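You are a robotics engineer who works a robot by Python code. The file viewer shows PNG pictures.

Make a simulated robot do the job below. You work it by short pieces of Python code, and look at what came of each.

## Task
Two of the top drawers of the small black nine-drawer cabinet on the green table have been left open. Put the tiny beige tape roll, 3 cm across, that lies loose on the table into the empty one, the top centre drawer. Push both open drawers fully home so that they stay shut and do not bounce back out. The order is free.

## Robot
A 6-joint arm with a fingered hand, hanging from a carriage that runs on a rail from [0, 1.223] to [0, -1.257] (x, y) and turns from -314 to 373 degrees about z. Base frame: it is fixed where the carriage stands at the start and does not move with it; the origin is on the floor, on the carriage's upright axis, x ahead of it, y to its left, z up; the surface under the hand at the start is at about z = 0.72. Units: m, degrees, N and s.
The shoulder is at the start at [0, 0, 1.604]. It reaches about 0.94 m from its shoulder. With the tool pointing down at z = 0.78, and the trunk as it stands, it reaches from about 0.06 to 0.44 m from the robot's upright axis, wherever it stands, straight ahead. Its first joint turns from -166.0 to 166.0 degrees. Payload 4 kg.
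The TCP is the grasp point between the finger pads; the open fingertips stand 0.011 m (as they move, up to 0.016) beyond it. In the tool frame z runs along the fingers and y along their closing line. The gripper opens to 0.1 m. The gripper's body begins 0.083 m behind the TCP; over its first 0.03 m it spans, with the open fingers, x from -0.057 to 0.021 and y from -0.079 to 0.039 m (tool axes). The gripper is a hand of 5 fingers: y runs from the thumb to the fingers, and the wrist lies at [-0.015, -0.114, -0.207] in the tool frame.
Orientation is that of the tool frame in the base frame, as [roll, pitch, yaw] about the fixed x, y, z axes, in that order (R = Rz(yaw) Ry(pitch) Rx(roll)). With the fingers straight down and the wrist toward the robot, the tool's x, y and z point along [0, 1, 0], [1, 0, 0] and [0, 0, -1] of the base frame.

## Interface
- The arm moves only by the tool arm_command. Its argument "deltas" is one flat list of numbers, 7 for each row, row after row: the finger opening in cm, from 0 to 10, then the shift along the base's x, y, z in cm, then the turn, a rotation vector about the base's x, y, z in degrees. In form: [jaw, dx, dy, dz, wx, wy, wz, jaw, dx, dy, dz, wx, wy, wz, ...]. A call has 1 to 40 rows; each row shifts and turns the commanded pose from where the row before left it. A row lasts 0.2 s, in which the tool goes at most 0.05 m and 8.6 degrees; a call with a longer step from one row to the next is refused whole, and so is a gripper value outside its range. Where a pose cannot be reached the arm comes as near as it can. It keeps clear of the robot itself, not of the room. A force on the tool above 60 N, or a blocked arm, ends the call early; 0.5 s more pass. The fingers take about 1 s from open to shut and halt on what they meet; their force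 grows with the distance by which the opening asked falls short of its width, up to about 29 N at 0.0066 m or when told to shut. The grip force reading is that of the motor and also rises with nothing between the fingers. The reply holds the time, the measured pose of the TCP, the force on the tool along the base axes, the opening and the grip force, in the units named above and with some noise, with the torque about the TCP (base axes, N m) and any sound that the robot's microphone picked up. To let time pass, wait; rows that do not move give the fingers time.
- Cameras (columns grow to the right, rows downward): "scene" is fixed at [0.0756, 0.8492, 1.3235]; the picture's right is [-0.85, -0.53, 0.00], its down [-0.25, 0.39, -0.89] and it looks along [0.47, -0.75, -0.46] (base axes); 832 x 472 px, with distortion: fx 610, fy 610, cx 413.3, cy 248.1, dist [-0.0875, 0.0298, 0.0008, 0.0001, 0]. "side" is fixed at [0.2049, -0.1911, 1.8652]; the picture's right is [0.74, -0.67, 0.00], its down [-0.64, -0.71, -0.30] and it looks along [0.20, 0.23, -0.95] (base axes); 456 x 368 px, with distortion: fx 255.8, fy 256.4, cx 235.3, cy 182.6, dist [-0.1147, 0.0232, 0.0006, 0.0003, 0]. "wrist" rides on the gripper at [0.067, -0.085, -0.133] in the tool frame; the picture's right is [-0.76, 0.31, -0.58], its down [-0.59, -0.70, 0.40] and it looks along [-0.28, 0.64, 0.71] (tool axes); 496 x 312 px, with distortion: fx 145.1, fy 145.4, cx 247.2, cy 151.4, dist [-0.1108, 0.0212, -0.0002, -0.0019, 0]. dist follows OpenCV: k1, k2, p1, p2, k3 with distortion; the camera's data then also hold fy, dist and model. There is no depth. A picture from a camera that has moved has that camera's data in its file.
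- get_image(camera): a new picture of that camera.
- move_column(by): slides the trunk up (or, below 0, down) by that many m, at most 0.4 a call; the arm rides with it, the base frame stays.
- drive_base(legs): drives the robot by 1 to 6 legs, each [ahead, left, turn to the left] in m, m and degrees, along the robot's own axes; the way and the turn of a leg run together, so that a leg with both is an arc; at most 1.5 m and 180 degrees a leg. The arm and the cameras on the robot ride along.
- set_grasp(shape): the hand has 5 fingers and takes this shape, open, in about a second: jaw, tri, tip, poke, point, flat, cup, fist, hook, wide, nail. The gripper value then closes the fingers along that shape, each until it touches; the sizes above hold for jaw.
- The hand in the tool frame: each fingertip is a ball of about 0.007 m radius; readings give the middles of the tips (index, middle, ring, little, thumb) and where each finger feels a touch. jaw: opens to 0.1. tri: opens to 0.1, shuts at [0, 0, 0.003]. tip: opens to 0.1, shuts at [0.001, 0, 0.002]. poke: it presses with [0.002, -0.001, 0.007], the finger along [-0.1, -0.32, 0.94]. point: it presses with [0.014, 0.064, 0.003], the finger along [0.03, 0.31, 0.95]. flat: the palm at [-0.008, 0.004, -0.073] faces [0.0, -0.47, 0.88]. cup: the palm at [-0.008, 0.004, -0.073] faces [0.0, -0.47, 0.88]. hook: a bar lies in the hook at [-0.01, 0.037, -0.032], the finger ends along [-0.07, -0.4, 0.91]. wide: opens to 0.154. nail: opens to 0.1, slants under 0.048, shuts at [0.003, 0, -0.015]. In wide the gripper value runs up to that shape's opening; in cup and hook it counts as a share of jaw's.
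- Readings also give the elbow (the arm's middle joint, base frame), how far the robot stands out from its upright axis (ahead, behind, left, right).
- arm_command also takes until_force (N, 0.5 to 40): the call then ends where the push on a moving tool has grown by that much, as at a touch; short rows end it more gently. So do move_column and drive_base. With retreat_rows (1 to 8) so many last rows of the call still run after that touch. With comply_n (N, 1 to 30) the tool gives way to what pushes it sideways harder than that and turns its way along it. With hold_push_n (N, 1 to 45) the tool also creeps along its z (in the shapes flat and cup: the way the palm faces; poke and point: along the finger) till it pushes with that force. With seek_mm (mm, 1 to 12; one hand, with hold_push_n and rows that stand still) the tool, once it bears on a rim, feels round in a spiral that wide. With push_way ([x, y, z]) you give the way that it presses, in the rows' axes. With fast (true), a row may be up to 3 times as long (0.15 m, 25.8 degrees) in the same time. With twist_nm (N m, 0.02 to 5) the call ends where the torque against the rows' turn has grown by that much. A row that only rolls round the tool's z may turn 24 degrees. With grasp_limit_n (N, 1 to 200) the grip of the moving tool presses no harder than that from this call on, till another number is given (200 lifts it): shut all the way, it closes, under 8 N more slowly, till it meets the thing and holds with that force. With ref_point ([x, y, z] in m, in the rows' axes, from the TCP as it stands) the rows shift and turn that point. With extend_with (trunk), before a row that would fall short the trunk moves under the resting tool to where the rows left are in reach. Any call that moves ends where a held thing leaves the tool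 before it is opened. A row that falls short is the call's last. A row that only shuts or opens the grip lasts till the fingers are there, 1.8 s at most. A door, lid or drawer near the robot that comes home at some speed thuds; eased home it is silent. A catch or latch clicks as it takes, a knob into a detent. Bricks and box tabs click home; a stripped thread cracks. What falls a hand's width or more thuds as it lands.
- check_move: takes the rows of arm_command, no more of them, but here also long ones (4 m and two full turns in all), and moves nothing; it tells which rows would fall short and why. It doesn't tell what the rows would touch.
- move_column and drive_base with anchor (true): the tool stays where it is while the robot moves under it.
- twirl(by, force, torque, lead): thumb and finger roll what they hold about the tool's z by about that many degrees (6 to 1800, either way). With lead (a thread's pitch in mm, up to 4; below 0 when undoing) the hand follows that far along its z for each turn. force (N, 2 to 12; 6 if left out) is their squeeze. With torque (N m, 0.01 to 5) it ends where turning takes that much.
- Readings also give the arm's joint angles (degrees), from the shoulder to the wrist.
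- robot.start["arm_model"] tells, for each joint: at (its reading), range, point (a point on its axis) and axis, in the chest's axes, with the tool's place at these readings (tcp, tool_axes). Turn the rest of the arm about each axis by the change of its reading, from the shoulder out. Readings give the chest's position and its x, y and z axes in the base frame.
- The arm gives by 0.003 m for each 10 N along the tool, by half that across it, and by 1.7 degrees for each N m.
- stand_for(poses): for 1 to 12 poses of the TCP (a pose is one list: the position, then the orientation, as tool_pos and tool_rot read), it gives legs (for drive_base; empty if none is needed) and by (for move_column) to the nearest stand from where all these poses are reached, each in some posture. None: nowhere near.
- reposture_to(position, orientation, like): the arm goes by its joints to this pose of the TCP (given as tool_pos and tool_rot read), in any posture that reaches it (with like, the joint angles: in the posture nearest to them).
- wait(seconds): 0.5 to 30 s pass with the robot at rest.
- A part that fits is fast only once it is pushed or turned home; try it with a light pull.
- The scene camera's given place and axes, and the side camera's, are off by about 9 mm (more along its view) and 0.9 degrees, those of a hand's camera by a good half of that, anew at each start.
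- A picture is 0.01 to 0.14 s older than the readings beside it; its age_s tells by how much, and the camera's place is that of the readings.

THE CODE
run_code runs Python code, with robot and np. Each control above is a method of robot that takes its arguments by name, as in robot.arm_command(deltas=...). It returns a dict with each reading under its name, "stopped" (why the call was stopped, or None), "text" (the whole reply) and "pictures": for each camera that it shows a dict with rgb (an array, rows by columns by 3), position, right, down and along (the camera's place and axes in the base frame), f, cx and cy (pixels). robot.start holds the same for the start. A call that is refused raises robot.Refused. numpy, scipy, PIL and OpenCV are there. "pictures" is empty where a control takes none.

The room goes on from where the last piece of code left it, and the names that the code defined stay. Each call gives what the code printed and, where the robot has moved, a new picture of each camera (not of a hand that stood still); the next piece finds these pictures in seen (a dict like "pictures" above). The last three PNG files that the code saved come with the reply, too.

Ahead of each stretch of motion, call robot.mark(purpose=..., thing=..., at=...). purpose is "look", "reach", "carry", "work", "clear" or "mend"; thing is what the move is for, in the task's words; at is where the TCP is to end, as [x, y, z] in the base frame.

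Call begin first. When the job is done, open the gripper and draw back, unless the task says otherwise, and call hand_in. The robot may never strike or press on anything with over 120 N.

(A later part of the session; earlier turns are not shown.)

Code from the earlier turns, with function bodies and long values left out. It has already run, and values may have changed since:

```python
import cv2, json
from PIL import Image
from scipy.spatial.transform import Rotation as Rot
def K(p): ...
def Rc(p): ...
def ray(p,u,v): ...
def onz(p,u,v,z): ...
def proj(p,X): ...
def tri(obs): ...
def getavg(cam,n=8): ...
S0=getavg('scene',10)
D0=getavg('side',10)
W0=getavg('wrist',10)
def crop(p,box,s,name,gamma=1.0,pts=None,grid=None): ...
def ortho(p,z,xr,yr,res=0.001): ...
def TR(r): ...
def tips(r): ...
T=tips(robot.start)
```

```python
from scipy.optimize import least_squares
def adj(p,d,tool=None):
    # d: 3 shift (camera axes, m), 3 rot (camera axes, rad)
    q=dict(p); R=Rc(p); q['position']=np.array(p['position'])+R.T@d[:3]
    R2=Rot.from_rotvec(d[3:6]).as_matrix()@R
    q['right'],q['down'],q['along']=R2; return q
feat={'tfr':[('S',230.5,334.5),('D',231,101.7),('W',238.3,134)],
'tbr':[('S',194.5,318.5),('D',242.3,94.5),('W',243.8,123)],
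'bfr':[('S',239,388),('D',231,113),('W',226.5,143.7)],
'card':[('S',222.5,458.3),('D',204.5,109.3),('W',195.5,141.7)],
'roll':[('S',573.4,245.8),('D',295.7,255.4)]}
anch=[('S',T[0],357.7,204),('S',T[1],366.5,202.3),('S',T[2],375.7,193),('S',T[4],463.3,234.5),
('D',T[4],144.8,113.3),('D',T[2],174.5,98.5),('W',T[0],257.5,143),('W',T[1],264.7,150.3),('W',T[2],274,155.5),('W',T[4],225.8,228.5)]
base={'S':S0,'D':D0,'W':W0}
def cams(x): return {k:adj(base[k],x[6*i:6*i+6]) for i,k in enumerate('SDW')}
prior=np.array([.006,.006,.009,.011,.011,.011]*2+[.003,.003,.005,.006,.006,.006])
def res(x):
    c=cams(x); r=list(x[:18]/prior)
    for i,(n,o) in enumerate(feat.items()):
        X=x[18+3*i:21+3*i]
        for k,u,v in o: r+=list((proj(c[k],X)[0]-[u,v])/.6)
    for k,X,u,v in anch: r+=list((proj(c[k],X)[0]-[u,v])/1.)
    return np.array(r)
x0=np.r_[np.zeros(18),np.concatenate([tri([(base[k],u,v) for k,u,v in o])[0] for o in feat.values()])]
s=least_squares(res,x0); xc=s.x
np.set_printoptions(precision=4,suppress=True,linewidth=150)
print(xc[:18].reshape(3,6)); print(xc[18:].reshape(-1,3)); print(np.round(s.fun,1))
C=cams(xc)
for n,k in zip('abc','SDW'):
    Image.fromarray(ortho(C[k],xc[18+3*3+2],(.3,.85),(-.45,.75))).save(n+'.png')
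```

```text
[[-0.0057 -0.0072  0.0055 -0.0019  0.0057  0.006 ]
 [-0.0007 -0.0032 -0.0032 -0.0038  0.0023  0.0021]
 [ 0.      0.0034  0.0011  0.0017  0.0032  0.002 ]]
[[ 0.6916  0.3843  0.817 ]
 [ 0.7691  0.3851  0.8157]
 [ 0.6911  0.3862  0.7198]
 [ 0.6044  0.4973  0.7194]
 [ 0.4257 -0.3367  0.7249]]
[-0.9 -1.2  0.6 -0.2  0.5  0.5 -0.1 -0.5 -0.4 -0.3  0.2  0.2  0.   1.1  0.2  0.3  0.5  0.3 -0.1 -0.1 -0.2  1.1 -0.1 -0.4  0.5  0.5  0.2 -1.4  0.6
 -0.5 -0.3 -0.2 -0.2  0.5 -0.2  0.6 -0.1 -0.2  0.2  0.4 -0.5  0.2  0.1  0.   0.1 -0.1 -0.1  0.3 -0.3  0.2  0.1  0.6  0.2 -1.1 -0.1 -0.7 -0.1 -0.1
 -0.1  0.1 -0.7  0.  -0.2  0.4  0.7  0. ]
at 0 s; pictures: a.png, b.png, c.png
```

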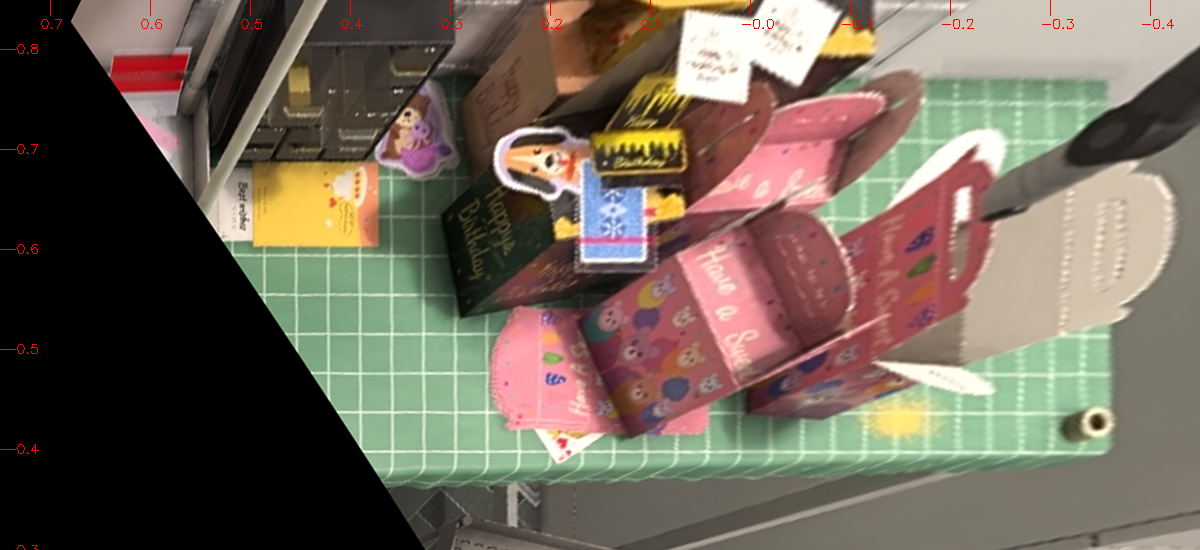

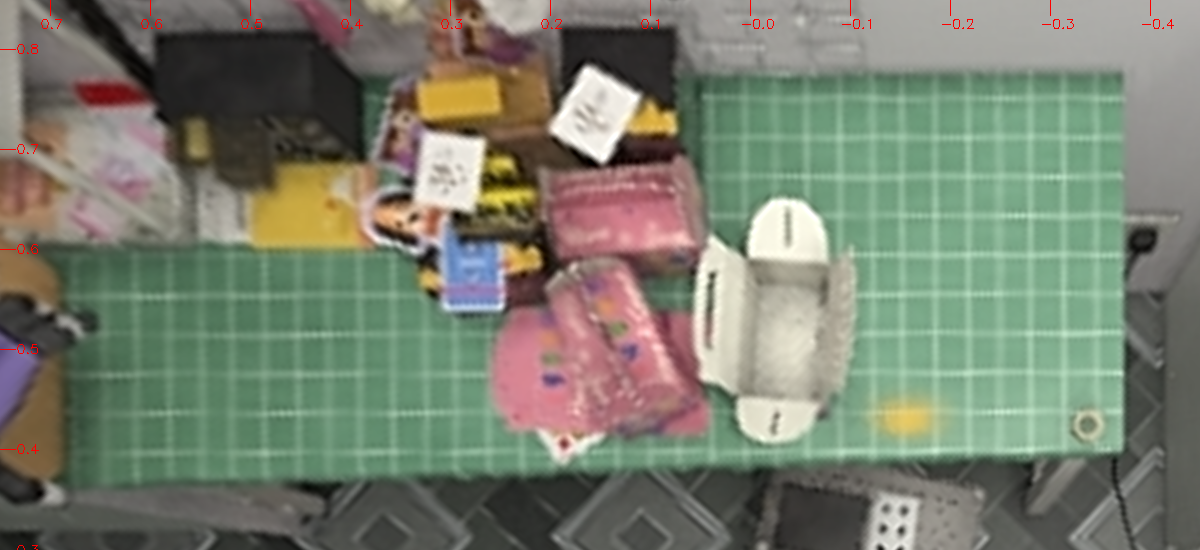

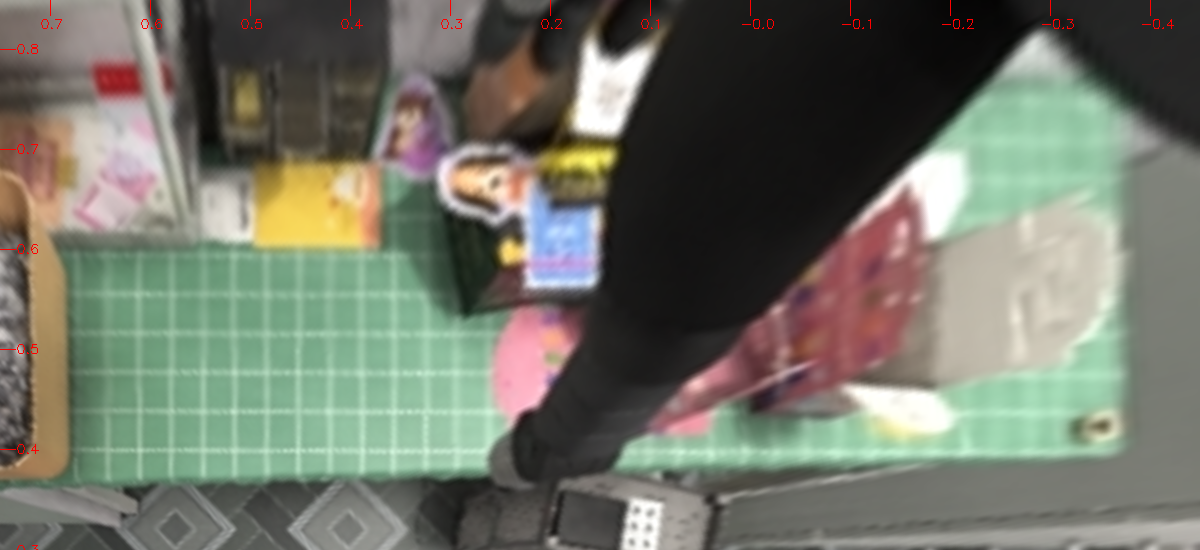

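```python
def orth_patch(p,X,h=0.014,res=0.0005):
    g=np.arange(-h,h+1e-9,res); A,B=np.meshgrid(g,g,indexing='ij')
    pts=np.stack([X[0]+A.ravel(),X[1]+B.ravel(),np.full(A.size,X[2])],1)
    uv=proj(p,pts).reshape(A.shape+(2,)).astype(np.float32)
    H,W=p['rgb'].shape[:2]
    if uv.min()<2 or uv[...,0].max()>W-3 or uv[...,1].max()>H-3: return None,None
    return g,cv2.remap(p.get('rgbf',p['rgb']).astype(np.float32),uv[...,0],uv[...,1],cv2.INTER_CUBIC)
def crossing(p,X):
    X=np.array(X,float)
    if (X-p['position'])@np.array(p['along'])<0.05: return None
    for it in range(2):
        g,im=orth_patch(p,X)
        if g is None: return None
        green=(im[...,1]>im[...,0]+8)&(im[...,1]>im[...,2]+3)
        if green.mean()<.9: return None
        a=im[...,0]; d=[]
        for pr in (a.mean(1),a.mean(0)):
            pr=pr-np.percentile(pr,25)
            if pr.max()<4: return None
            i=pr.argmax()
            if i<4 or i>len(g)-5: return None
            w=np.clip(pr-pr.max()*.4,0,None); w[np.abs(g-g[i])>.007]=0
            d.append((w*g).sum()/w.sum())
        X[:2]+=d
    return proj(p,X)[0],X
zt=.7194
for k in 'SDW':
    print(k)
    for i in (1,2,3):
        row=[]
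        for j in range(-3,29):
            o=crossing(C[k],[.397+.039*i,.547-.032*j,zt])
            if o is not None: row.append((j,int(o[1][0]*1000),int(o[1][1]*1000)))
        print(i,row)
```

```text
S
1 [(6, 438, 358), (7, 438, 326), (8, 437, 294)]
2 [(5, 476, 390), (6, 476, 358), (7, 477, 326), (8, 477, 295)]
3 [(4, 516, 422), (5, 516, 390), (6, 516, 358), (7, 516, 326), (8, 516, 295)]
D
1 [(-3, 436, 643), (-2, 436, 614), (-1, 437, 580), (0, 438, 548), (1, 436, 518), (2, 436, 486), (3, 437, 451), (4, 437, 422), (5, 437, 390), (6, 436, 357), (7, 437, 323), (8, 438, 294), (20, 438, -89), (24, 438, -218), (25, 438, -249), (26, 439, -280), (27, 438, -313)]
2 [(-3, 475, 643), (-2, 476, 613), (-1, 477, 580), (0, 477, 548), (1, 475, 518), (2, 476, 485), (3, 476, 452), (4, 476, 421), (5, 476, 390), (6, 476, 357), (7, 475, 324), (8, 476, 294), (21, 478, -122), (22, 477, -152), (23, 477, -185), (24, 477, -218), (25, 478, -249), (26, 478, -280), (27, 477, -313), (28, 477, -346)]
3 [(-3, 515, 645), (-2, 516, 613), (-1, 515, 580), (0, 515, 548), (1, 514, 518), (2, 514, 485), (3, 515, 453), (4, 515, 422), (5, 516, 390), (6, 516, 357), (7, 516, 324), (8, 515, 295), (21, 516, -122), (22, 517, -151), (23, 518, -185), (24, 517, -218), (25, 517, -249), (26, 517, -280), (27, 516, -313), (28, 517, -346)]
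W
1 [(-3, 439, 642), (-2, 439, 610), (-1, 439, 579), (0, 438, 547), (1, 438, 515), (2, 438, 483), (3, 439, 451), (4, 438, 420), (5, 438, 388), (6, 438, 356), (7, 438, 323), (8, 438, 293), (25, 437, -247), (26, 437, -280), (27, 437, -306)]
2 [(-3, 478, 640), (-2, 478, 611), (-1, 478, 578), (0, 478, 546), (1, 477, 515), (2, 477, 483), (3, 477, 452), (4, 477, 419), (5, 477, 388), (6, 477, 355), (7, 477, 323), (8, 477, 294)]
3 [(-3, 517, 641), (-2, 517, 611), (-1, 517, 578), (0, 517, 546), (1, 516, 516), (2, 516, 483), (3, 516, 451), (4, 516, 420), (5, 516, 388), (6, 516, 356), (7, 516, 323), (8, 515, 294)]
at 0 s; pictures: none, as the robot has not moved
```

```python
gobs={}
for k in 'SDW':
    L=[]
    for i in range(0,10):
        for j in range(-4,29):
            o=crossing(C[k],[.398+.039*i,.548-.0319*j,zt])
            if o is not None and np.abs(o[1][:2]-[.398+.039*i,.548-.0319*j]).max()<(.012 if k=='S' else .005): L.append((i,j,*o[0]))
    gobs[k]=np.array(L); print(k,len(L))
print(gobs['S'][gobs['S'][:,1]>15])
def gp(g,ij):
    c,s_=np.cos(g[5]),np.sin(g[5]); a=g[3]*ij[:,0]; b=-g[4]*ij[:,1]
    return np.stack([g[0]+c*a-s_*b,g[1]+s_*a+c*b,np.full(len(a),g[2])],1)
def res2(x):
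    r=list(res(x[:-6])); c=cams(x)
    for k,L in gobs.items(): r+=list(((proj(c[k],gp(x[-6:],L))-L[:,2:])/.5).ravel())
    return np.array(r)
s=least_squares(res2,np.r_[xc,.398,.548,zt,.039,.0319,0],loss='soft_l1'); x2=s.x
print(x2[:18].reshape(3,6)); print(x2[18:-6].reshape(-1,3)); print(x2[-6:]); print(np.round(s.fun[:66],1), np.std(s.fun[66:]))
C=cams(x2); G=x2[-6:]
crop(S0,(555,230,595,265),25,'a.png',1,grid=5)
crop(D0,(283,243,310,270),30,'b.png',1,grid=5)
```

```text
S 43
D 154
W 75
[[  0.      16.     512.1719 338.2616]
 [  0.      17.     519.6585 329.2693]
 [  0.      18.     527.2653 320.641 ]
 [  0.      19.     534.0475 312.4208]
 [  0.      20.     540.5813 304.7269]
 [  0.      21.     546.9811 297.1027]
 [  0.      22.     552.8458 289.9628]
 [  0.      23.     558.6844 282.9495]
 [  0.      24.     564.3767 276.247 ]
 [  0.      25.     569.6261 269.7904]
 [  0.      26.     574.9555 263.5016]
 [  1.      24.     546.2573 270.9598]
 [  1.      25.     551.9062 264.8014]
 [  1.      26.     557.2984 258.8585]
 [  2.      26.     540.3908 254.0377]]
[[-0.008  -0.0026  0.0052 -0.0091  0.0018  0.007 ]
 [-0.0037 -0.0037  0.0008 -0.0039  0.0006 -0.0002]
 [ 0.0003  0.0034 -0.0007  0.0007  0.0035  0.0038]]
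[[ 0.6899  0.3835  0.8191]
 [ 0.767   0.3843  0.8184]
 [ 0.6889  0.3851  0.7228]
 [ 0.6026  0.4963  0.7219]
 [ 0.4223 -0.3332  0.7333]]
[ 0.3987  0.5477  0.7209  0.039   0.0318 -0.0004]
[-1.3 -0.4  0.6 -0.8  0.2  0.6 -0.6 -0.6  0.1 -0.4  0.1 -0.   0.1  1.1 -0.1  0.1  0.6  0.6 -0.3 -0.  -0.5  0.9  0.5  0.1  0.2  0.4 -0.1 -1.7  1.3
  0.  -0.4 -0.1 -0.6  0.4  0.4  1.1 -0.3 -0.1 -0.4  0.4  0.1  0.7 -0.  -0.  -0.   0.   0.  -0.  -0.2 -0.   0.1  0.5  0.4 -1.8 -0.3 -0.7 -0.2 -0.2
 -0.3  0.4 -1.   0.2 -0.5  0.6  0.6 -0.8] 0.30856766222336607
at 0 s; pictures: a.png, b.png
```

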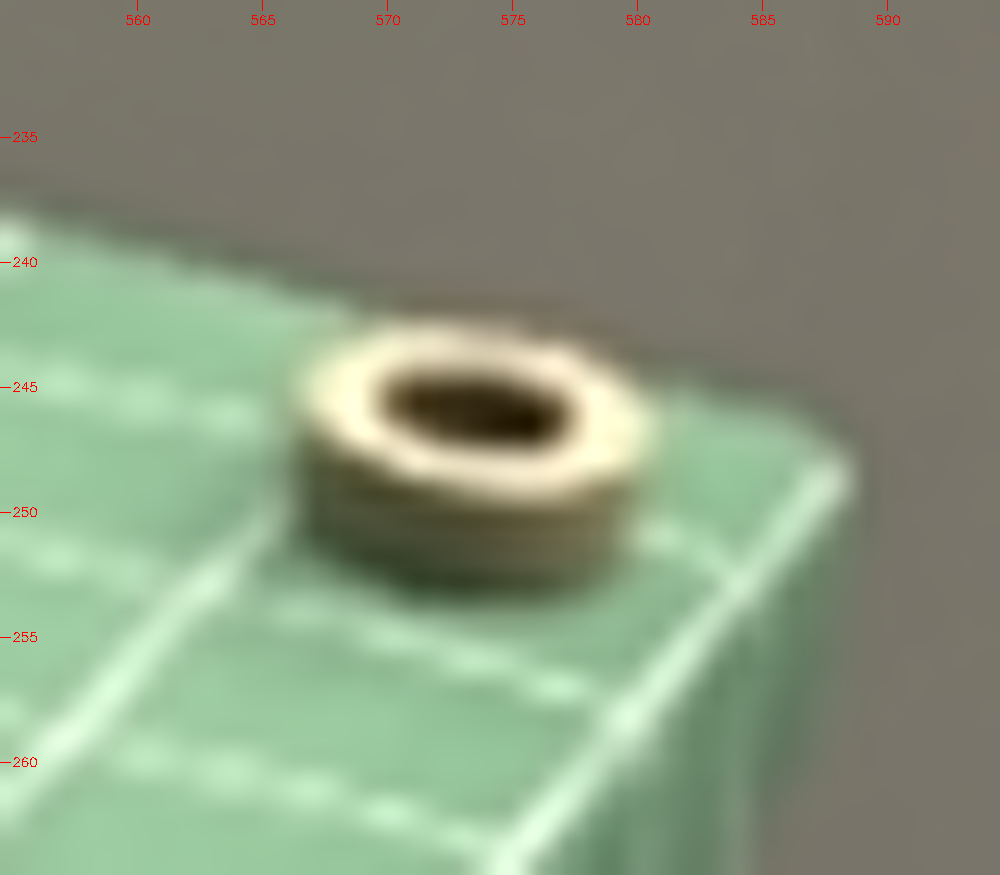

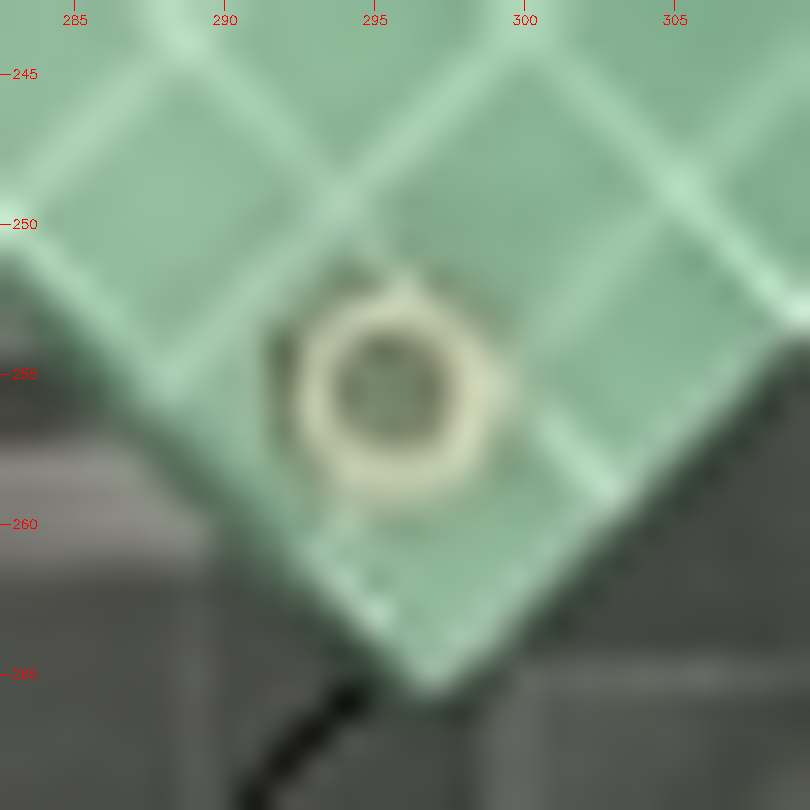

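```python
def onx(p,u,v,x):
    d=ray(p,u,v); o=np.array(p['position']); return o+d*(x-o[0])/d[0]
def ony(p,u,v,y):
    d=ray(p,u,v); o=np.array(p['position']); return o+d*(y-o[1])/d[1]
S,D,W=C['S'],C['D'],C['W']
print('tbl',tri([(D,222.7,77),(W,218.3,101)]))
print('tfl', onz(D,211.7,85,.819), onz(W,209,111,.819))
for uv in [(230.5,334.5),(206,354),(178,372),(215,405.5),(189.5,424.5),(239,388),(231,356),(234,372)]: print(uv,onx(S,*uv,.6895))
print('centre drawer rim', onz(S,181,370,.813),onz(S,209,384.5,.813),onz(S,231.5,368,.813))
print('left drawer rim', onz(S,195,384,.813),onz(S,170,400,.813))
print('D drawer', onz(D,210.5,99,.813),onz(D,215.5,104,.813),onz(D,207,92,.813))
print('W drawer', onz(W,211.5,131,.813),onz(W,220.5,138,.813),onz(W,203,121,.813),onz(W,211,127,.813))
S1=getavg('scene',30); S['rgbf']=(S1['rgbf']*3+S0['rgbf'])/4
def crop2(p,box,s,name,lo,hi,**k):
    q=dict(p); q['rgbf']=np.clip((p['rgbf']-lo)/(hi-lo),0,1)*255; crop(q,box,s,name,**k)
crop2(S,(150,335,245,430),12,'a.png',15,110,grid=5,gamma=.8)
crop(S,(0,150,300,472),3,'b.png',.8,grid=20)
crop(W,(110,0,330,200),5,'c.png',.8,grid=20)
```

```text
tbl (array([0.763 , 0.5263, 0.8203]), [array([-0. , -0.2]), array([-0. ,  0.3])])
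tfl [0.689  0.5253 0.819 ] [0.6867 0.5269 0.819 ]
(230.5, 334.5) [0.6895 0.3836 0.8193]
(206, 354) [0.6895 0.4299 0.8135]
(178, 372) [0.6895 0.4778 0.8137]
(215, 405.5) [0.6895 0.4315 0.722 ]
(189.5, 424.5) [0.6895 0.4784 0.7214]
(239, 388) [0.6895 0.3843 0.7218]
(231, 356) [0.6895 0.3889 0.7845]
(234, 372) [0.6895 0.3884 0.7549]
centre drawer rim [0.6904 0.4723 0.813 ] [0.6356 0.4715 0.813 ] [0.637  0.4313 0.813 ]
left drawer rim [0.6516 0.4811 0.813 ] [0.6531 0.5196 0.813 ]
D drawer [0.6324 0.4683 0.813 ] [0.6315 0.4293 0.813 ] [0.6467 0.5123 0.813 ]
W drawer [0.6218 0.4743 0.813 ] [0.6216 0.4338 0.813 ] [0.6344 0.5193 0.813 ] [0.6353 0.4844 0.813 ]
at 0 s; pictures: a.png, b.png, c.png
```

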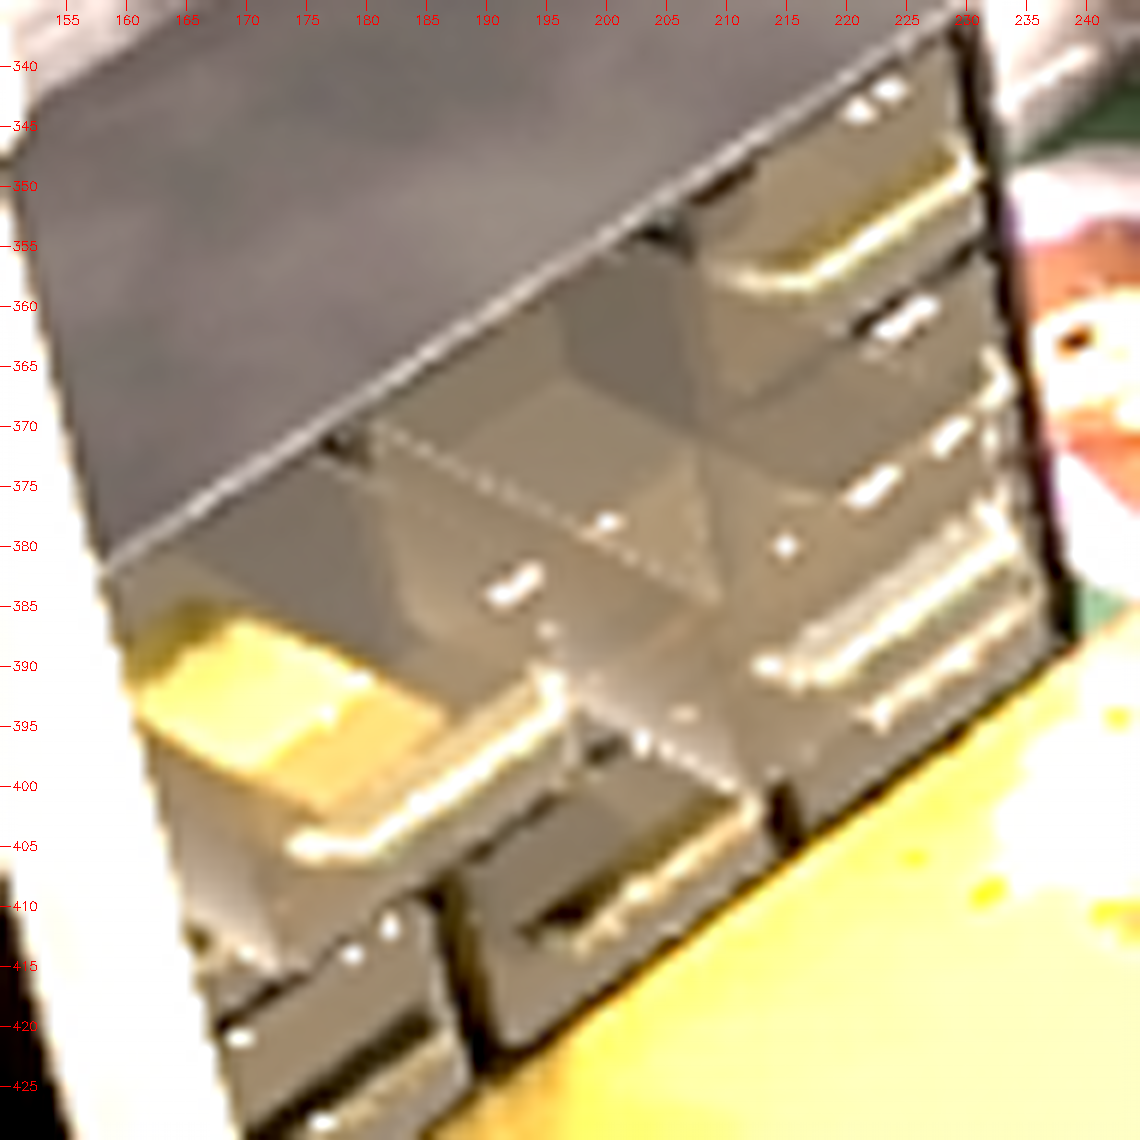

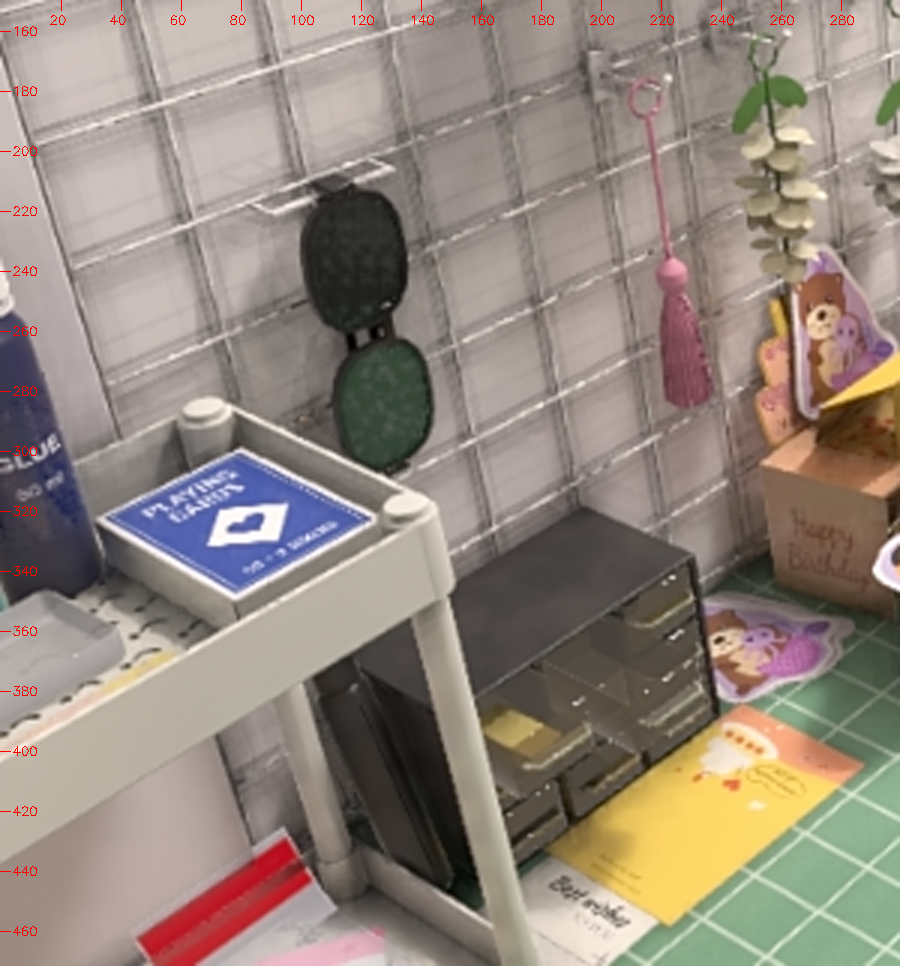

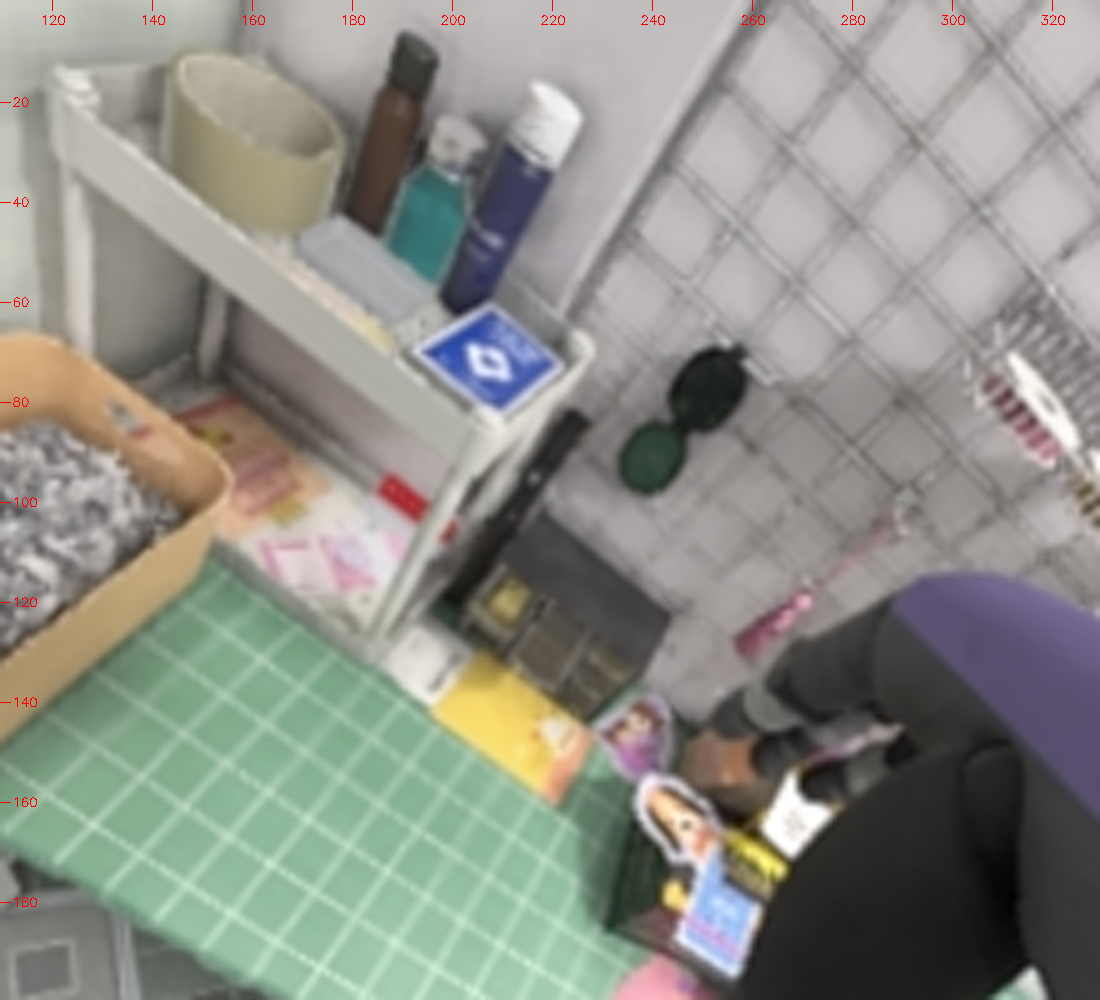

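```python
print('rack front corner top',tri([(S,134,318),(D,191.5,69),(W,206,84.5)]))
print('rack back corner top',tri([(S,67,286),(D,211.7,52.5),(W,225.7,68)]))
print('rack post foot',onz(W,184.5,130,.721),onz(D,197.5,100,.721))
print('sunglass low',tri([(S,127,283),(D,226.5,67.5),(W,239.7,91)]))
print('tassel low',tri([(S,228.5,284),(D,245,98),(W,258,129.5)]))
print('dog sticker',tri([(S,315,331),(D,227.5,125),(W,245,162.5)]))
print('white box flap',tri([(S,543,263),(D,246,208)]), tri([(S,505,212),(D,276,201)]))
print('chest corner',tri([(S,477,162),(D,389,234)]),tri([(S,641,203),(D,322,312)]))
AM=robot.start['arm_model']
def FK(q):
    Ms=[];M=np.eye(4);pts=[]
    for i in range(7):
        a=np.array(AM['axis'][i]);p=np.array(AM['point'][i])
        pts.append(M[:3,:3]@p+M[:3,3])
        if np.linalg.norm(a)<.5: continue
        R=Rot.from_rotvec(a/np.linalg.norm(a)*np.radians(q[i]-AM['at'][i])).as_matrix()
        E=np.eye(4);E[:3,:3]=R;E[:3,3]=p-R@p;M=M@E
    return M[:3,:3]@np.array(AM['tcp'])+M[:3,3],M[:3,:3]@np.array(AM['tool_axes']).T,np.array(pts)
idx=[0,1,3,4,5,6]; rng=np.array(AM['range'])
def IK(pos,R,chest,q0=None):
    q0=np.array(AM['at'] if q0 is None else q0,float)
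    def f(v):
        q=np.zeros(7);q[idx]=v;t,Rr,_=FK(q)
        return np.r_[(t+chest-pos)*100,Rot.from_matrix(Rr@R.T).as_rotvec()*30]
    s=least_squares(f,np.clip(q0[idx],rng[idx,0]+.1,rng[idx,1]-.1),bounds=(rng[idx,0],rng[idx,1]))
    q=np.zeros(7);q[idx]=s.x;return q,np.linalg.norm(s.fun),FK(q)[2]+chest
Rdown=np.array([[0,1,0],[1,0,0],[0,0,-1.]]).T
def ORI(yaw,pitch=0,roll=0):
    return Rot.from_euler('z',yaw,degrees=True).as_matrix()@Rot.from_euler('y',-pitch,degrees=True).as_matrix()@Rot.from_euler('x',roll,degrees=True).as_matrix()@Rdown
for cz in (1.35,1.28,1.2):
  for name,pos,R,cy in [('roll',[.422,-.333,.735],ORI(-20),0),('roll',[.422,-.333,.735],ORI(0),0),('place',[.66,.4535,.83],ORI(25),.2),('place',[.66,.4535,.83],ORI(25),.3),('push',[.64,.49,.775],ORI(10,30),.2),('push',[.64,.49,.775],ORI(10,30),.3),('push0',[.56,.44,.775],ORI(10,30),.3)]:
    q,e,pts=IK(np.array(pos),R,np.array([0,cy,cz]),[0,30,0,60,0,-40,0]); print(cz,name,cy,np.round(q),round(e,2),pts[3],pts[4])
```

```text
rack front corner top (array([0.6139, 0.5596, 0.9667]), [array([2.1, 4.1]), array([-0.4, -0.9]), array([1.5, 0.1])])
rack back corner top (array([0.7379, 0.5641, 0.9714]), [array([0.3, 1. ]), array([-0.1, -0. ]), array([ 0.3, -0.2])])
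rack post foot [0.618  0.5582 0.721 ] [0.6146 0.5679 0.721 ]
sunglass low (array([0.7541, 0.4826, 0.9302]), [array([0.2, 1.3]), array([-0.1, -0.4]), array([0.4, 0.3])])
tassel low (array([0.7371, 0.3333, 0.8631]), [array([1.4, 0.2]), array([ 0.2, -0.4]), array([-0.3, -0.1])])
dog sticker (array([0.599 , 0.3043, 0.8123]), [array([0., 1.]), array([ 0.1, -0.5]), array([0.3, 0.5])])
white box flap (array([ 0.389 , -0.0478,  0.8294]), [array([0.2, 0.1]), array([ 0.1, -0.1])]) (array([ 0.4916, -0.1129,  0.8753]), [array([1.6, 0.7]), array([ 0.4, -0.7])])
chest corner (array([ 0.7703, -0.545 ,  0.7976]), [array([-0.1, -0.1]), array([-0.1,  0.1])]) (array([ 0.336 , -0.5569,  0.7758]), [array([0.9, 0.2]), array([ 0.3, -0.4])])
1.35 roll 0 [ 50.  13.   0.  74. -28. -50.  -2.] 0.0 [ 0.0768 -0.0905  0.9964] [ 0.237  -0.279   0.9456]
1.35 roll 0 [ 56.  21.   0.  62. -49. -49.  -9.] 0.0 [ 0.0936 -0.1378  1.0162] [ 0.2304 -0.3389  0.9483]
1.35 place 0.2 [-18.  41.   0.  46.  -7. -50.  -1.] 0.0 [0.2565 0.283  1.0922] [0.4918 0.3592 1.0412]
1.35 place 0.3 [ -7.  35.   0.  56. -19. -54.   1.] 0.0 [0.2436 0.3287 1.069 ] [0.4922 0.3581 1.0357]
1.35 push 0.2 [-31.  29.   0.  41.  20.  -4.   7.] 0.0 [0.1816 0.311  1.0436] [0.3706 0.4266 0.9224]
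1.35 push 0.3 [-19.  19.   0.  57.   8.  -9.   2.] 0.0 [0.1475 0.3506 1.0111] [0.3686 0.4264 0.9155]
1.35 push0 0.3 [-15.   3.   0.  79.   5. -15.   1.] 0.0 [0.0535 0.3142 0.9811] [0.2872 0.3764 0.9083]
1.28 roll 0 [ 51.  13.   0.  86. -40. -61.  10.] 0.0 [ 0.0761 -0.0957  0.9276] [ 0.2334 -0.2932  0.932 ]
1.28 roll 0 [ 57.  22.   0.  74. -65. -56.   9.] 0.0 [ 0.0938 -0.1459  0.9498] [ 0.2303 -0.3581  0.9384]
1.28 place 0.2 [-18.  40.   0.  60. -10. -63.   3.] 0.0 [0.2537 0.28   1.0185] [0.4944 0.3561 1.0239]
1.28 place 0.3 [ -6.  36.   0.  66. -28. -65.  10.] 0.0 [0.2487 0.3242 1.003 ] [0.4994 0.3486 1.0217]
1.28 push 0.2 [-32.  24.   0.  63.  21. -20.   1.] 0.0 [0.1565 0.2964 0.9554] [0.3666 0.4259 0.9018]
1.28 push 0.3 [-19.  16.   0.  74.   9. -23.  -0.] 0.0 [0.1301 0.3449 0.9333] [0.3663 0.4265 0.8968]
1.28 push0 0.3 [-15.   1.   0.  93.   5. -27.  -0.] 0.0 [0.0432 0.3116 0.9097] [0.2865 0.3768 0.8912]
1.2 roll 0 [ 54.  20.   0.  94. -69. -69.  39.] 0.0 [ 0.0938 -0.1315  0.8637] [ 0.2353 -0.3297  0.9306]
1.2 roll 0 [ 58.  27.   0.  82. -84. -59.  32.] 0.76 [ 0.1078 -0.1715  0.8868] [ 0.2399 -0.3816  0.9335]
1.2 place 0.2 [-16.  43.   0.  69. -19. -74.  12.] 0.0 [0.2681 0.2784 0.9528] [0.5042 0.3476 1.0098]
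1.2 place 0.3 [ -3.  42.   0.  72. -50. -73.  31.] 0.0 [0.2766 0.3157 0.9502] [0.5199 0.3296 1.0165]
1.2 push 0.2 [-32.  23.   0.  78.  24. -33.  -5.] 0.0 [0.1532 0.2961 0.8737] [0.3669 0.4302 0.8837]
1.2 push 0.3 [-19.  16.   0.  88.  11. -37.  -3.] 0.0 [0.131  0.346  0.8538] [0.3682 0.4292 0.8784]
1.2 push0 0.3 [-15.   2.   0. 106.   6. -41.  -2.] 0.0 [0.0496 0.3135 0.8305] [0.2898 0.3791 0.8729]
at 0 s; pictures: none, as the robot has not moved
```

```python
from scipy.interpolate import PchipInterpolator
def show(r): print(r['text'])
def path(p0,R0,j0,wps,vmax=.045,wmax=7.,nmin=3):
    """wps: list of (pos,R,jaw). smooth eased rows"""
    Ps=np.array([p0]+[w[0] for w in wps],float); Rs=[R0]+[w[1] for w in wps]; Js=[j0]+[w[2] for w in wps]
    rv=np.array([Rot.from_matrix(R@R0.T).as_rotvec() for R in Rs])
    seg=np.maximum(np.linalg.norm(np.diff(Ps,axis=0),axis=1)/vmax,np.degrees(np.linalg.norm(np.diff(rv,axis=0),axis=1))/wmax)+1e-6
    s=np.r_[0,np.cumsum(seg)]
    f=PchipInterpolator(s,np.c_[Ps,rv,Js])
    n=max(nmin,int(np.ceil(s[-1]))+1)
    while True:
        t=(np.arange(n)+.5); w=np.minimum(1,np.minimum(t,n-t)/min(2.2,n/2)); u=np.r_[0,np.cumsum(w)]/w.sum()*s[-1]
        V=f(u); rows=[]
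        for a,b in zip(V[:-1],V[1:]):
            dr=(Rot.from_rotvec(b[3:6])*Rot.from_rotvec(a[3:6]).inv()).as_rotvec(degrees=True)
            rows.append([b[6],*((b[:3]-a[:3])*100),*dr])
        rows=np.array(rows)
        if np.linalg.norm(rows[:,1:4],axis=1).max()<=min(4.95,vmax*105) and np.linalg.norm(rows[:,4:],axis=1).max()<=min(8.5,wmax*1.1): return rows
        n+=1
flat=lambda rows:[float(round(x,4)) for x in np.ravel(rows)]
ROLL=np.array([.4223,-.3332,.721])
robot.mark(purpose='reach',thing='tiny beige tape roll',at=[.422,-.333,.735])
r=robot.set_grasp(shape='tri'); show(r)
t,R=TR(r)
rows=path(t,R,10,[(np.array([.41,.05,1.10]),ORI(-5),8),(np.array([.418,-.331,1.085]),ORI(-25),5.5)])
print(len(rows)); c=robot.check_move(deltas=flat(rows)); print(c['text'] if 'text' in c else c)
```

```text
t: 0.9
tool_pos: [0.3665, 0.4135, 1.0948]
tool_rot: [180.0, 0.0, 90.1]
contact_force: [0.0, 0.1, 0.8]
wrist_torque: [-0.02, -0.02, 0.0]
finger_gap: 0.0997
grasp_force: 0.1
shape: tri
fingertips: [[0.0096, 0.0548, 0.0008], [-0.009, 0.0563, 0.0035], [-0.0244, -0.0151, -0.0343], [-0.035, -0.0131, -0.0416], [0.0001, -0.0582, 0.0029]]
joint angles: [-67.0, 26.9, 0.0, 73.8, 81.6, -55.9, -17.8]
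elbow: [0.0789, 0.1846, 1.2902]
trunk travel left (down, up): [-0.557, 0.043]
robot x, y, heading: [-0.0034, -0.0009, -0.2]
stands out: [0.438, 0.094, 0.498, 0.095]
chest position: [-0.0007, -0.0011, 1.6034]
chest axes: [[1.0, 0.0, 0.0], [0.0, 1.0, 0.0], [0.0, 0.0, 1.0]]
19
would fall short: row 3, 4 (row 3: joint 4 at its end (1 is at the shoulder); short by 0.045 m and 0.0 degrees; another posture of the arm reaches the last pose; with extend_with the robot looks for a place from which the rows are in reach)
fingertips at the last pose, as now bent (base frame): [[0.472, -0.347, 1.085], [0.466, -0.364, 1.081], [0.395, -0.347, 1.12], [0.392, -0.358, 1.126], [0.366, -0.307, 1.082]]
at 1 s; pictures: scene, wrist, side
```

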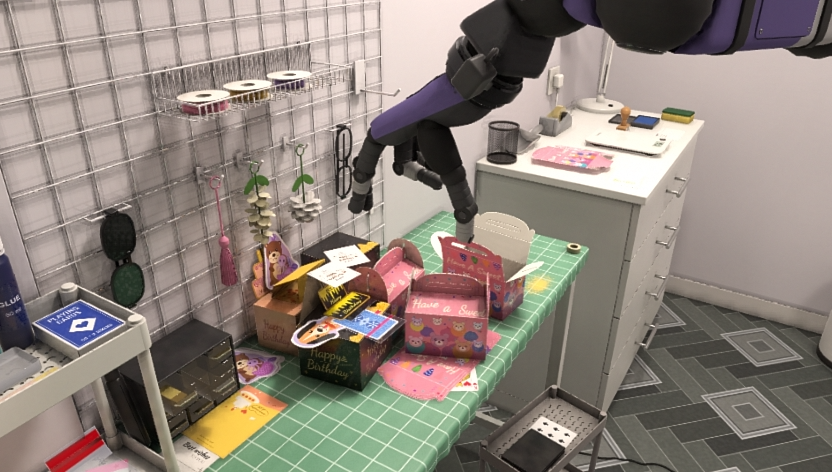

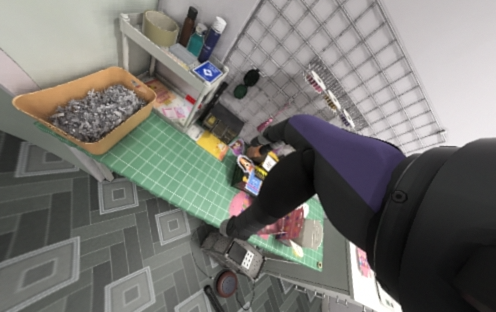

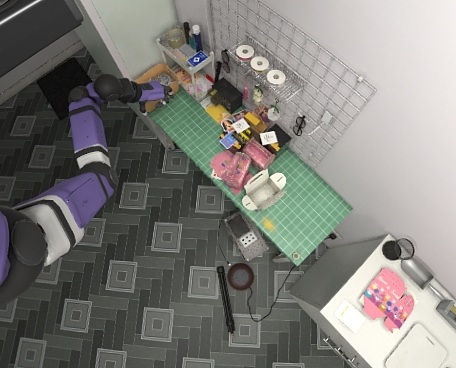

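```python
def sim(t,R,rows,r,pr=True):
    q=np.array(r['joint angles']); ch=np.array(r['chest position']); t=t.copy()
    for w in rows:
        t=t+w[1:4]/100; R=Rot.from_rotvec(w[4:],degrees=True).as_matrix()@R
        q,e,pts=IK(t,R,ch,q)
        if pr: print(np.round(t,3),np.round(q),round(e,2),'elbow',np.round(pts[3],2),'wrist',np.round(pts[4],2))
print([k for k in r])
rows=path(t,R,10,[(np.array([.41,.27,1.055]),ORI(8),9),(np.array([.44,0,1.04]),ORI(-3),7.5),(np.array([.418,-.331,1.065]),ORI(-25),5.5)])
print(len(rows)); c=robot.check_move(deltas=flat(rows)); print(c['text'])
try: sim(t,R,rows,r)
except Exception as e: print(e)
```

```text
['stopped', 'text', 't', 'tool_pos', 'tool_rot', 'contact_force', 'wrist_torque', 'finger_gap', 'grasp_force', 'shape', 'fingertips', 'joint angles', 'elbow', 'trunk travel left (down, up)', 'robot x, y, heading', 'stands out', 'chest position', 'chest axes', 'pictures']
19
every row is in reach
fingertips at the last pose, as now bent (base frame): [[0.472, -0.347, 1.065], [0.467, -0.364, 1.061], [0.395, -0.347, 1.1], [0.392, -0.358, 1.106], [0.366, -0.307, 1.062]]
[0.37  0.404 1.091] [-66.  26.   0.  76.  80. -56. -18.] 0.0 elbow [0.08 0.18 1.28] wrist [0.18 0.41 1.3 ]
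[0.38  0.376 1.081] [-63.  21.   0.  81.  75. -58. -19.] 0.0 elbow [0.08 0.15 1.27] wrist [0.19 0.37 1.28]
[0.394 0.335 1.068] [-57.  15.   0.  87.  66. -59. -18.] 0.0 elbow [0.07 0.11 1.25] wrist [0.21 0.32 1.27]
[0.406 0.292 1.058] [-51.   9.   0.  92.  57. -60. -16.] 0.0 elbow [0.06 0.07 1.24] wrist [0.22 0.27 1.26]
[0.414 0.249 1.053] [-45.   5.   0.  97.  50. -61. -15.] 0.0 elbow [0.05 0.05 1.24] wrist [0.23 0.23 1.25]
[0.421 0.205 1.049] [-38.   1.   0. 100.  42. -62. -12.] 0.0 elbow [0.03 0.03 1.23] wrist [0.23 0.18 1.24]
[0.427 0.161 1.046] [-31.  -2.   0. 103.  34. -62. -10.] 0.0 elbow [0.02 0.01 1.23] wrist [0.24 0.14 1.24]
[0.433 0.115 1.043] [-22.  -4.   0. 104.  25. -62.  -7.] 0.0 elbow [0.01 0.   1.23] wrist [0.24 0.1  1.24]
[0.437 0.07  1.041] [-13.  -6.   0. 105.  17. -62.  -5.] 0.0 elbow [ 0.   -0.    1.23] wrist [0.25 0.06 1.24]
[0.44  0.025 1.04 ] [ -4.  -6.   0. 106.   8. -62.  -2.] 0.0 elbow [-0.   -0.    1.23] wrist [0.25 0.02 1.23]
[ 0.44 -0.02  1.04] [  5.  -6.   0. 106.  -1. -62.   0.] 0.0 elbow [-0.   -0.    1.23] wrist [ 0.25 -0.02  1.23]
[ 0.439 -0.065  1.041] [ 14.  -5.   0. 105.  -9. -63.   3.] 0.0 elbow [ 0.   -0.    1.23] wrist [ 0.25 -0.06  1.24]
[ 0.438 -0.11   1.043] [ 22.  -4.   0. 104. -17. -63.   5.] 0.0 elbow [ 0.01 -0.01  1.23] wrist [ 0.25 -0.1   1.24]
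[ 0.436 -0.155  1.046] [ 29.  -1.   0. 102. -23. -63.   7.] 0.0 elbow [ 0.02 -0.02  1.23] wrist [ 0.24 -0.14  1.24]
[ 0.433 -0.2    1.049] [ 35.   1.   0.  99. -27. -63.   8.] 0.0 elbow [ 0.04 -0.03  1.23] wrist [ 0.24 -0.17  1.24]
[ 0.429 -0.245  1.054] [ 41.   5.   0.  97. -31. -63.   9.] 0.0 elbow [ 0.05 -0.04  1.24] wrist [ 0.24 -0.21  1.25]
[ 0.424 -0.29   1.059] [ 46.   8.   0.  93. -33. -63.  10.] 0.0 elbow [ 0.06 -0.06  1.24] wrist [ 0.24 -0.24  1.25]
[ 0.42  -0.321  1.064] [ 49.  10.   0.  91. -33. -63.  10.] 0.0 elbow [ 0.07 -0.08  1.25] wrist [ 0.23 -0.27  1.26]
[ 0.418 -0.331  1.065] [ 49.  11.   0.  90. -33. -63.  10.] 0.0 elbow [ 0.07 -0.08  1.25] wrist [ 0.23 -0.28  1.26]
at 1 s; pictures: scene, wrist, side
```

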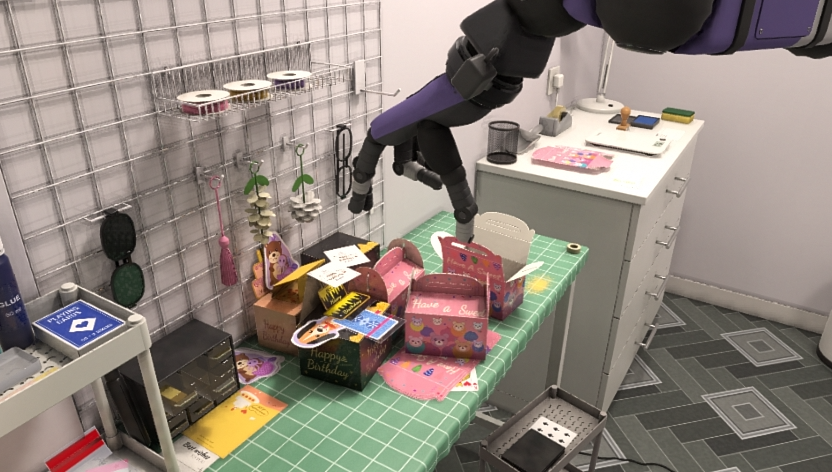

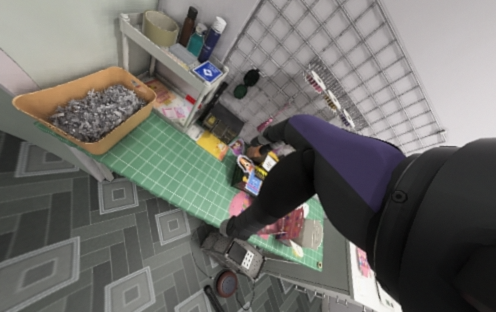

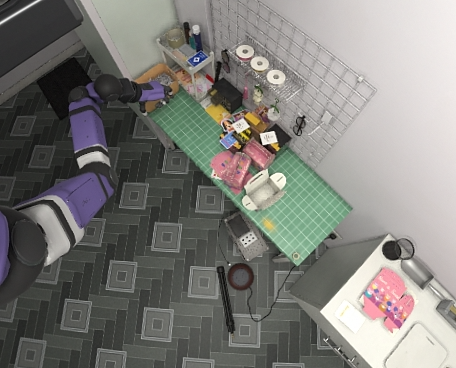

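```python
rows=path(t,R,10,[(np.array([.41,.27,1.055]),ORI(6),9),(np.array([.435,0,1.042]),ORI(-5),7.3),(np.array([.421,-.3325,1.04]),ORI(-25),5.0)])
c=robot.check_move(deltas=flat(rows)); print(c['text'])
if c['text'].startswith('every'):
    r=robot.arm_command(deltas=flat(rows)); show(r)
    rA=r; SA=getavg('scene',3); DA=getavg('side',3); WA=getavg('wrist',4)
    if r['stopped'] is None:
        r=robot.move_column(by=-0.26); show(r)
```

```text
every row is in reach
fingertips at the last pose, as now bent (base frame): [[0.475, -0.348, 1.04], [0.469, -0.365, 1.036], [0.398, -0.348, 1.075], [0.395, -0.359, 1.081], [0.369, -0.308, 1.037]]
t: 5.2
tool_pos: [0.4199, -0.3329, 1.041]
tool_rot: [-180.0, -0.1, 65.0]
contact_force: [-0.1, -0.6, -0.5]
wrist_torque: [-0.01, -0.02, 0.02]
finger_gap: 0.0499
grasp_force: 0.1
shape: tri
fingertips: [[0.0079, 0.0317, 0.0046], [-0.01, 0.032, 0.0042], [-0.0231, -0.0173, -0.0407], [-0.0325, -0.0157, -0.0483], [-0.0005, -0.033, 0.0029]]
joint angles: [48.9, 11.2, 0.0, 85.7, -28.7, -59.2, 5.7]
elbow: [0.0699, -0.0812, 1.2476]
joints allow a turn about the tool's z of: [100.0, -70.0]
trunk travel left (down, up): [-0.557, 0.043]
robot x, y, heading: [-0.0034, -0.0009, -0.2]
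stands out: [0.477, 0.1, 0.1, 0.399]
chest position: [-0.0007, -0.0011, 1.6034]
chest axes: [[1.0, 0.0, 0.0], [0.0, 1.0, -0.0001], [0.0, 0.0001, 1.0]]
t: 8.8
tool_pos: [0.42, -0.333, 0.7816]
tool_rot: [-180.0, 0.0, 65.1]
contact_force: [1.4, -0.6, 0.8]
wrist_torque: [0.0, 0.01, 0.0]
finger_gap: 0.0503
grasp_force: 0.1
shape: tri
fingertips: [[0.0079, 0.0317, 0.0046], [-0.01, 0.032, 0.0042], [-0.0231, -0.0173, -0.0407], [-0.0325, -0.0157, -0.0483], [-0.0005, -0.033, 0.0029]]
joint angles: [48.8, 11.1, 0.0, 85.5, -28.2, -58.9, 5.2]
elbow: [0.0725, -0.0814, 0.9894]
trunk travel left (down, up): [-0.297, 0.303]
robot x, y, heading: [-0.0034, -0.0009, -0.2]
stands out: [0.477, 0.1, 0.1, 0.399]
chest position: [-0.0002, 0.0001, 1.3473]
chest axes: [[1.0, 0.0, 0.0], [0.0, 1.0, 0.0], [0.0, 0.0, 1.0]]
at 9 s; pictures: scene, wrist, side
```

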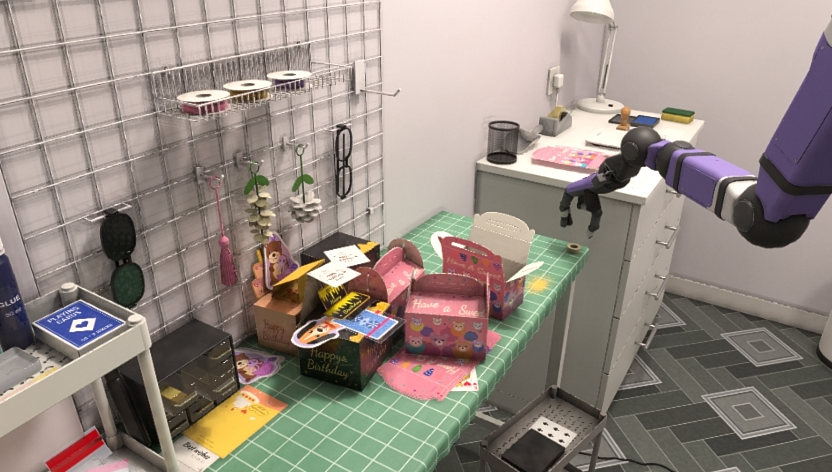

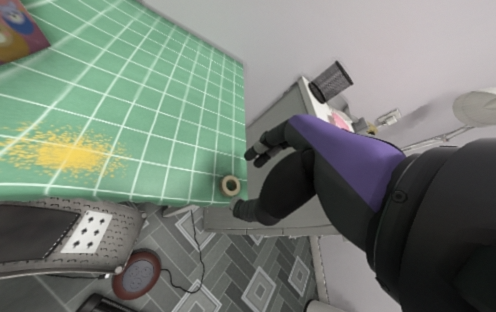

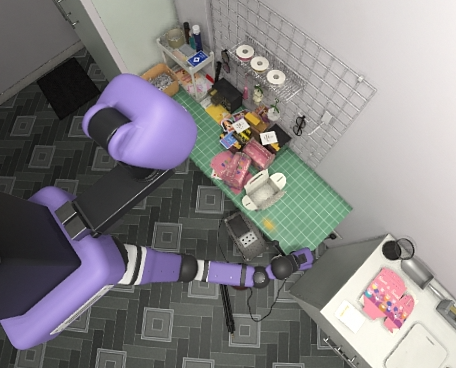

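```python
rB=r; SB=getavg('scene',6); DB=getavg('side',4); WB=getavg('wrist',6)
def cal(p,k,x=None):
    x=x2 if x is None else x
    i='SDW'.index(k); return adj(p,x[6*i:6*i+6])
def circ(c,rad,n=24):
    a=np.linspace(0,2*np.pi,n+1); return np.array(c)+rad*np.stack([np.cos(a),np.sin(a),0*a],1)
TB=tips(rB)[[0,1,4]]
w=cal(WB,'W'); s_=cal(SB,'S')
top=ROLL+[0,0,.012]
crop(w,(205,135,285,230),11,'a.png',.7,pts=[proj(w,circ(top,.015)),proj(w,circ(ROLL,.015))]+list(proj(w,TB))+list(proj(w,gp(G,np.array([[i,j] for i in range(3) for j in range(25,29)])))),grid=10)
crop(s_,(545,190,615,265),13,'b.png',.7,pts=[proj(s_,circ(top,.015))]+list(proj(s_,TB)),grid=10)
print(proj(w,top),proj(s_,TB),proj(w,TB))
```

```text
[[228.1542 184.4734]] [[563.6223 223.3919]
 [569.4002 221.3883]
 [588.6669 232.7176]] [[248.8487 154.9168]
 [259.0729 162.4331]
 [236.9125 203.2951]]
at 9 s; pictures: a.png, b.png
```

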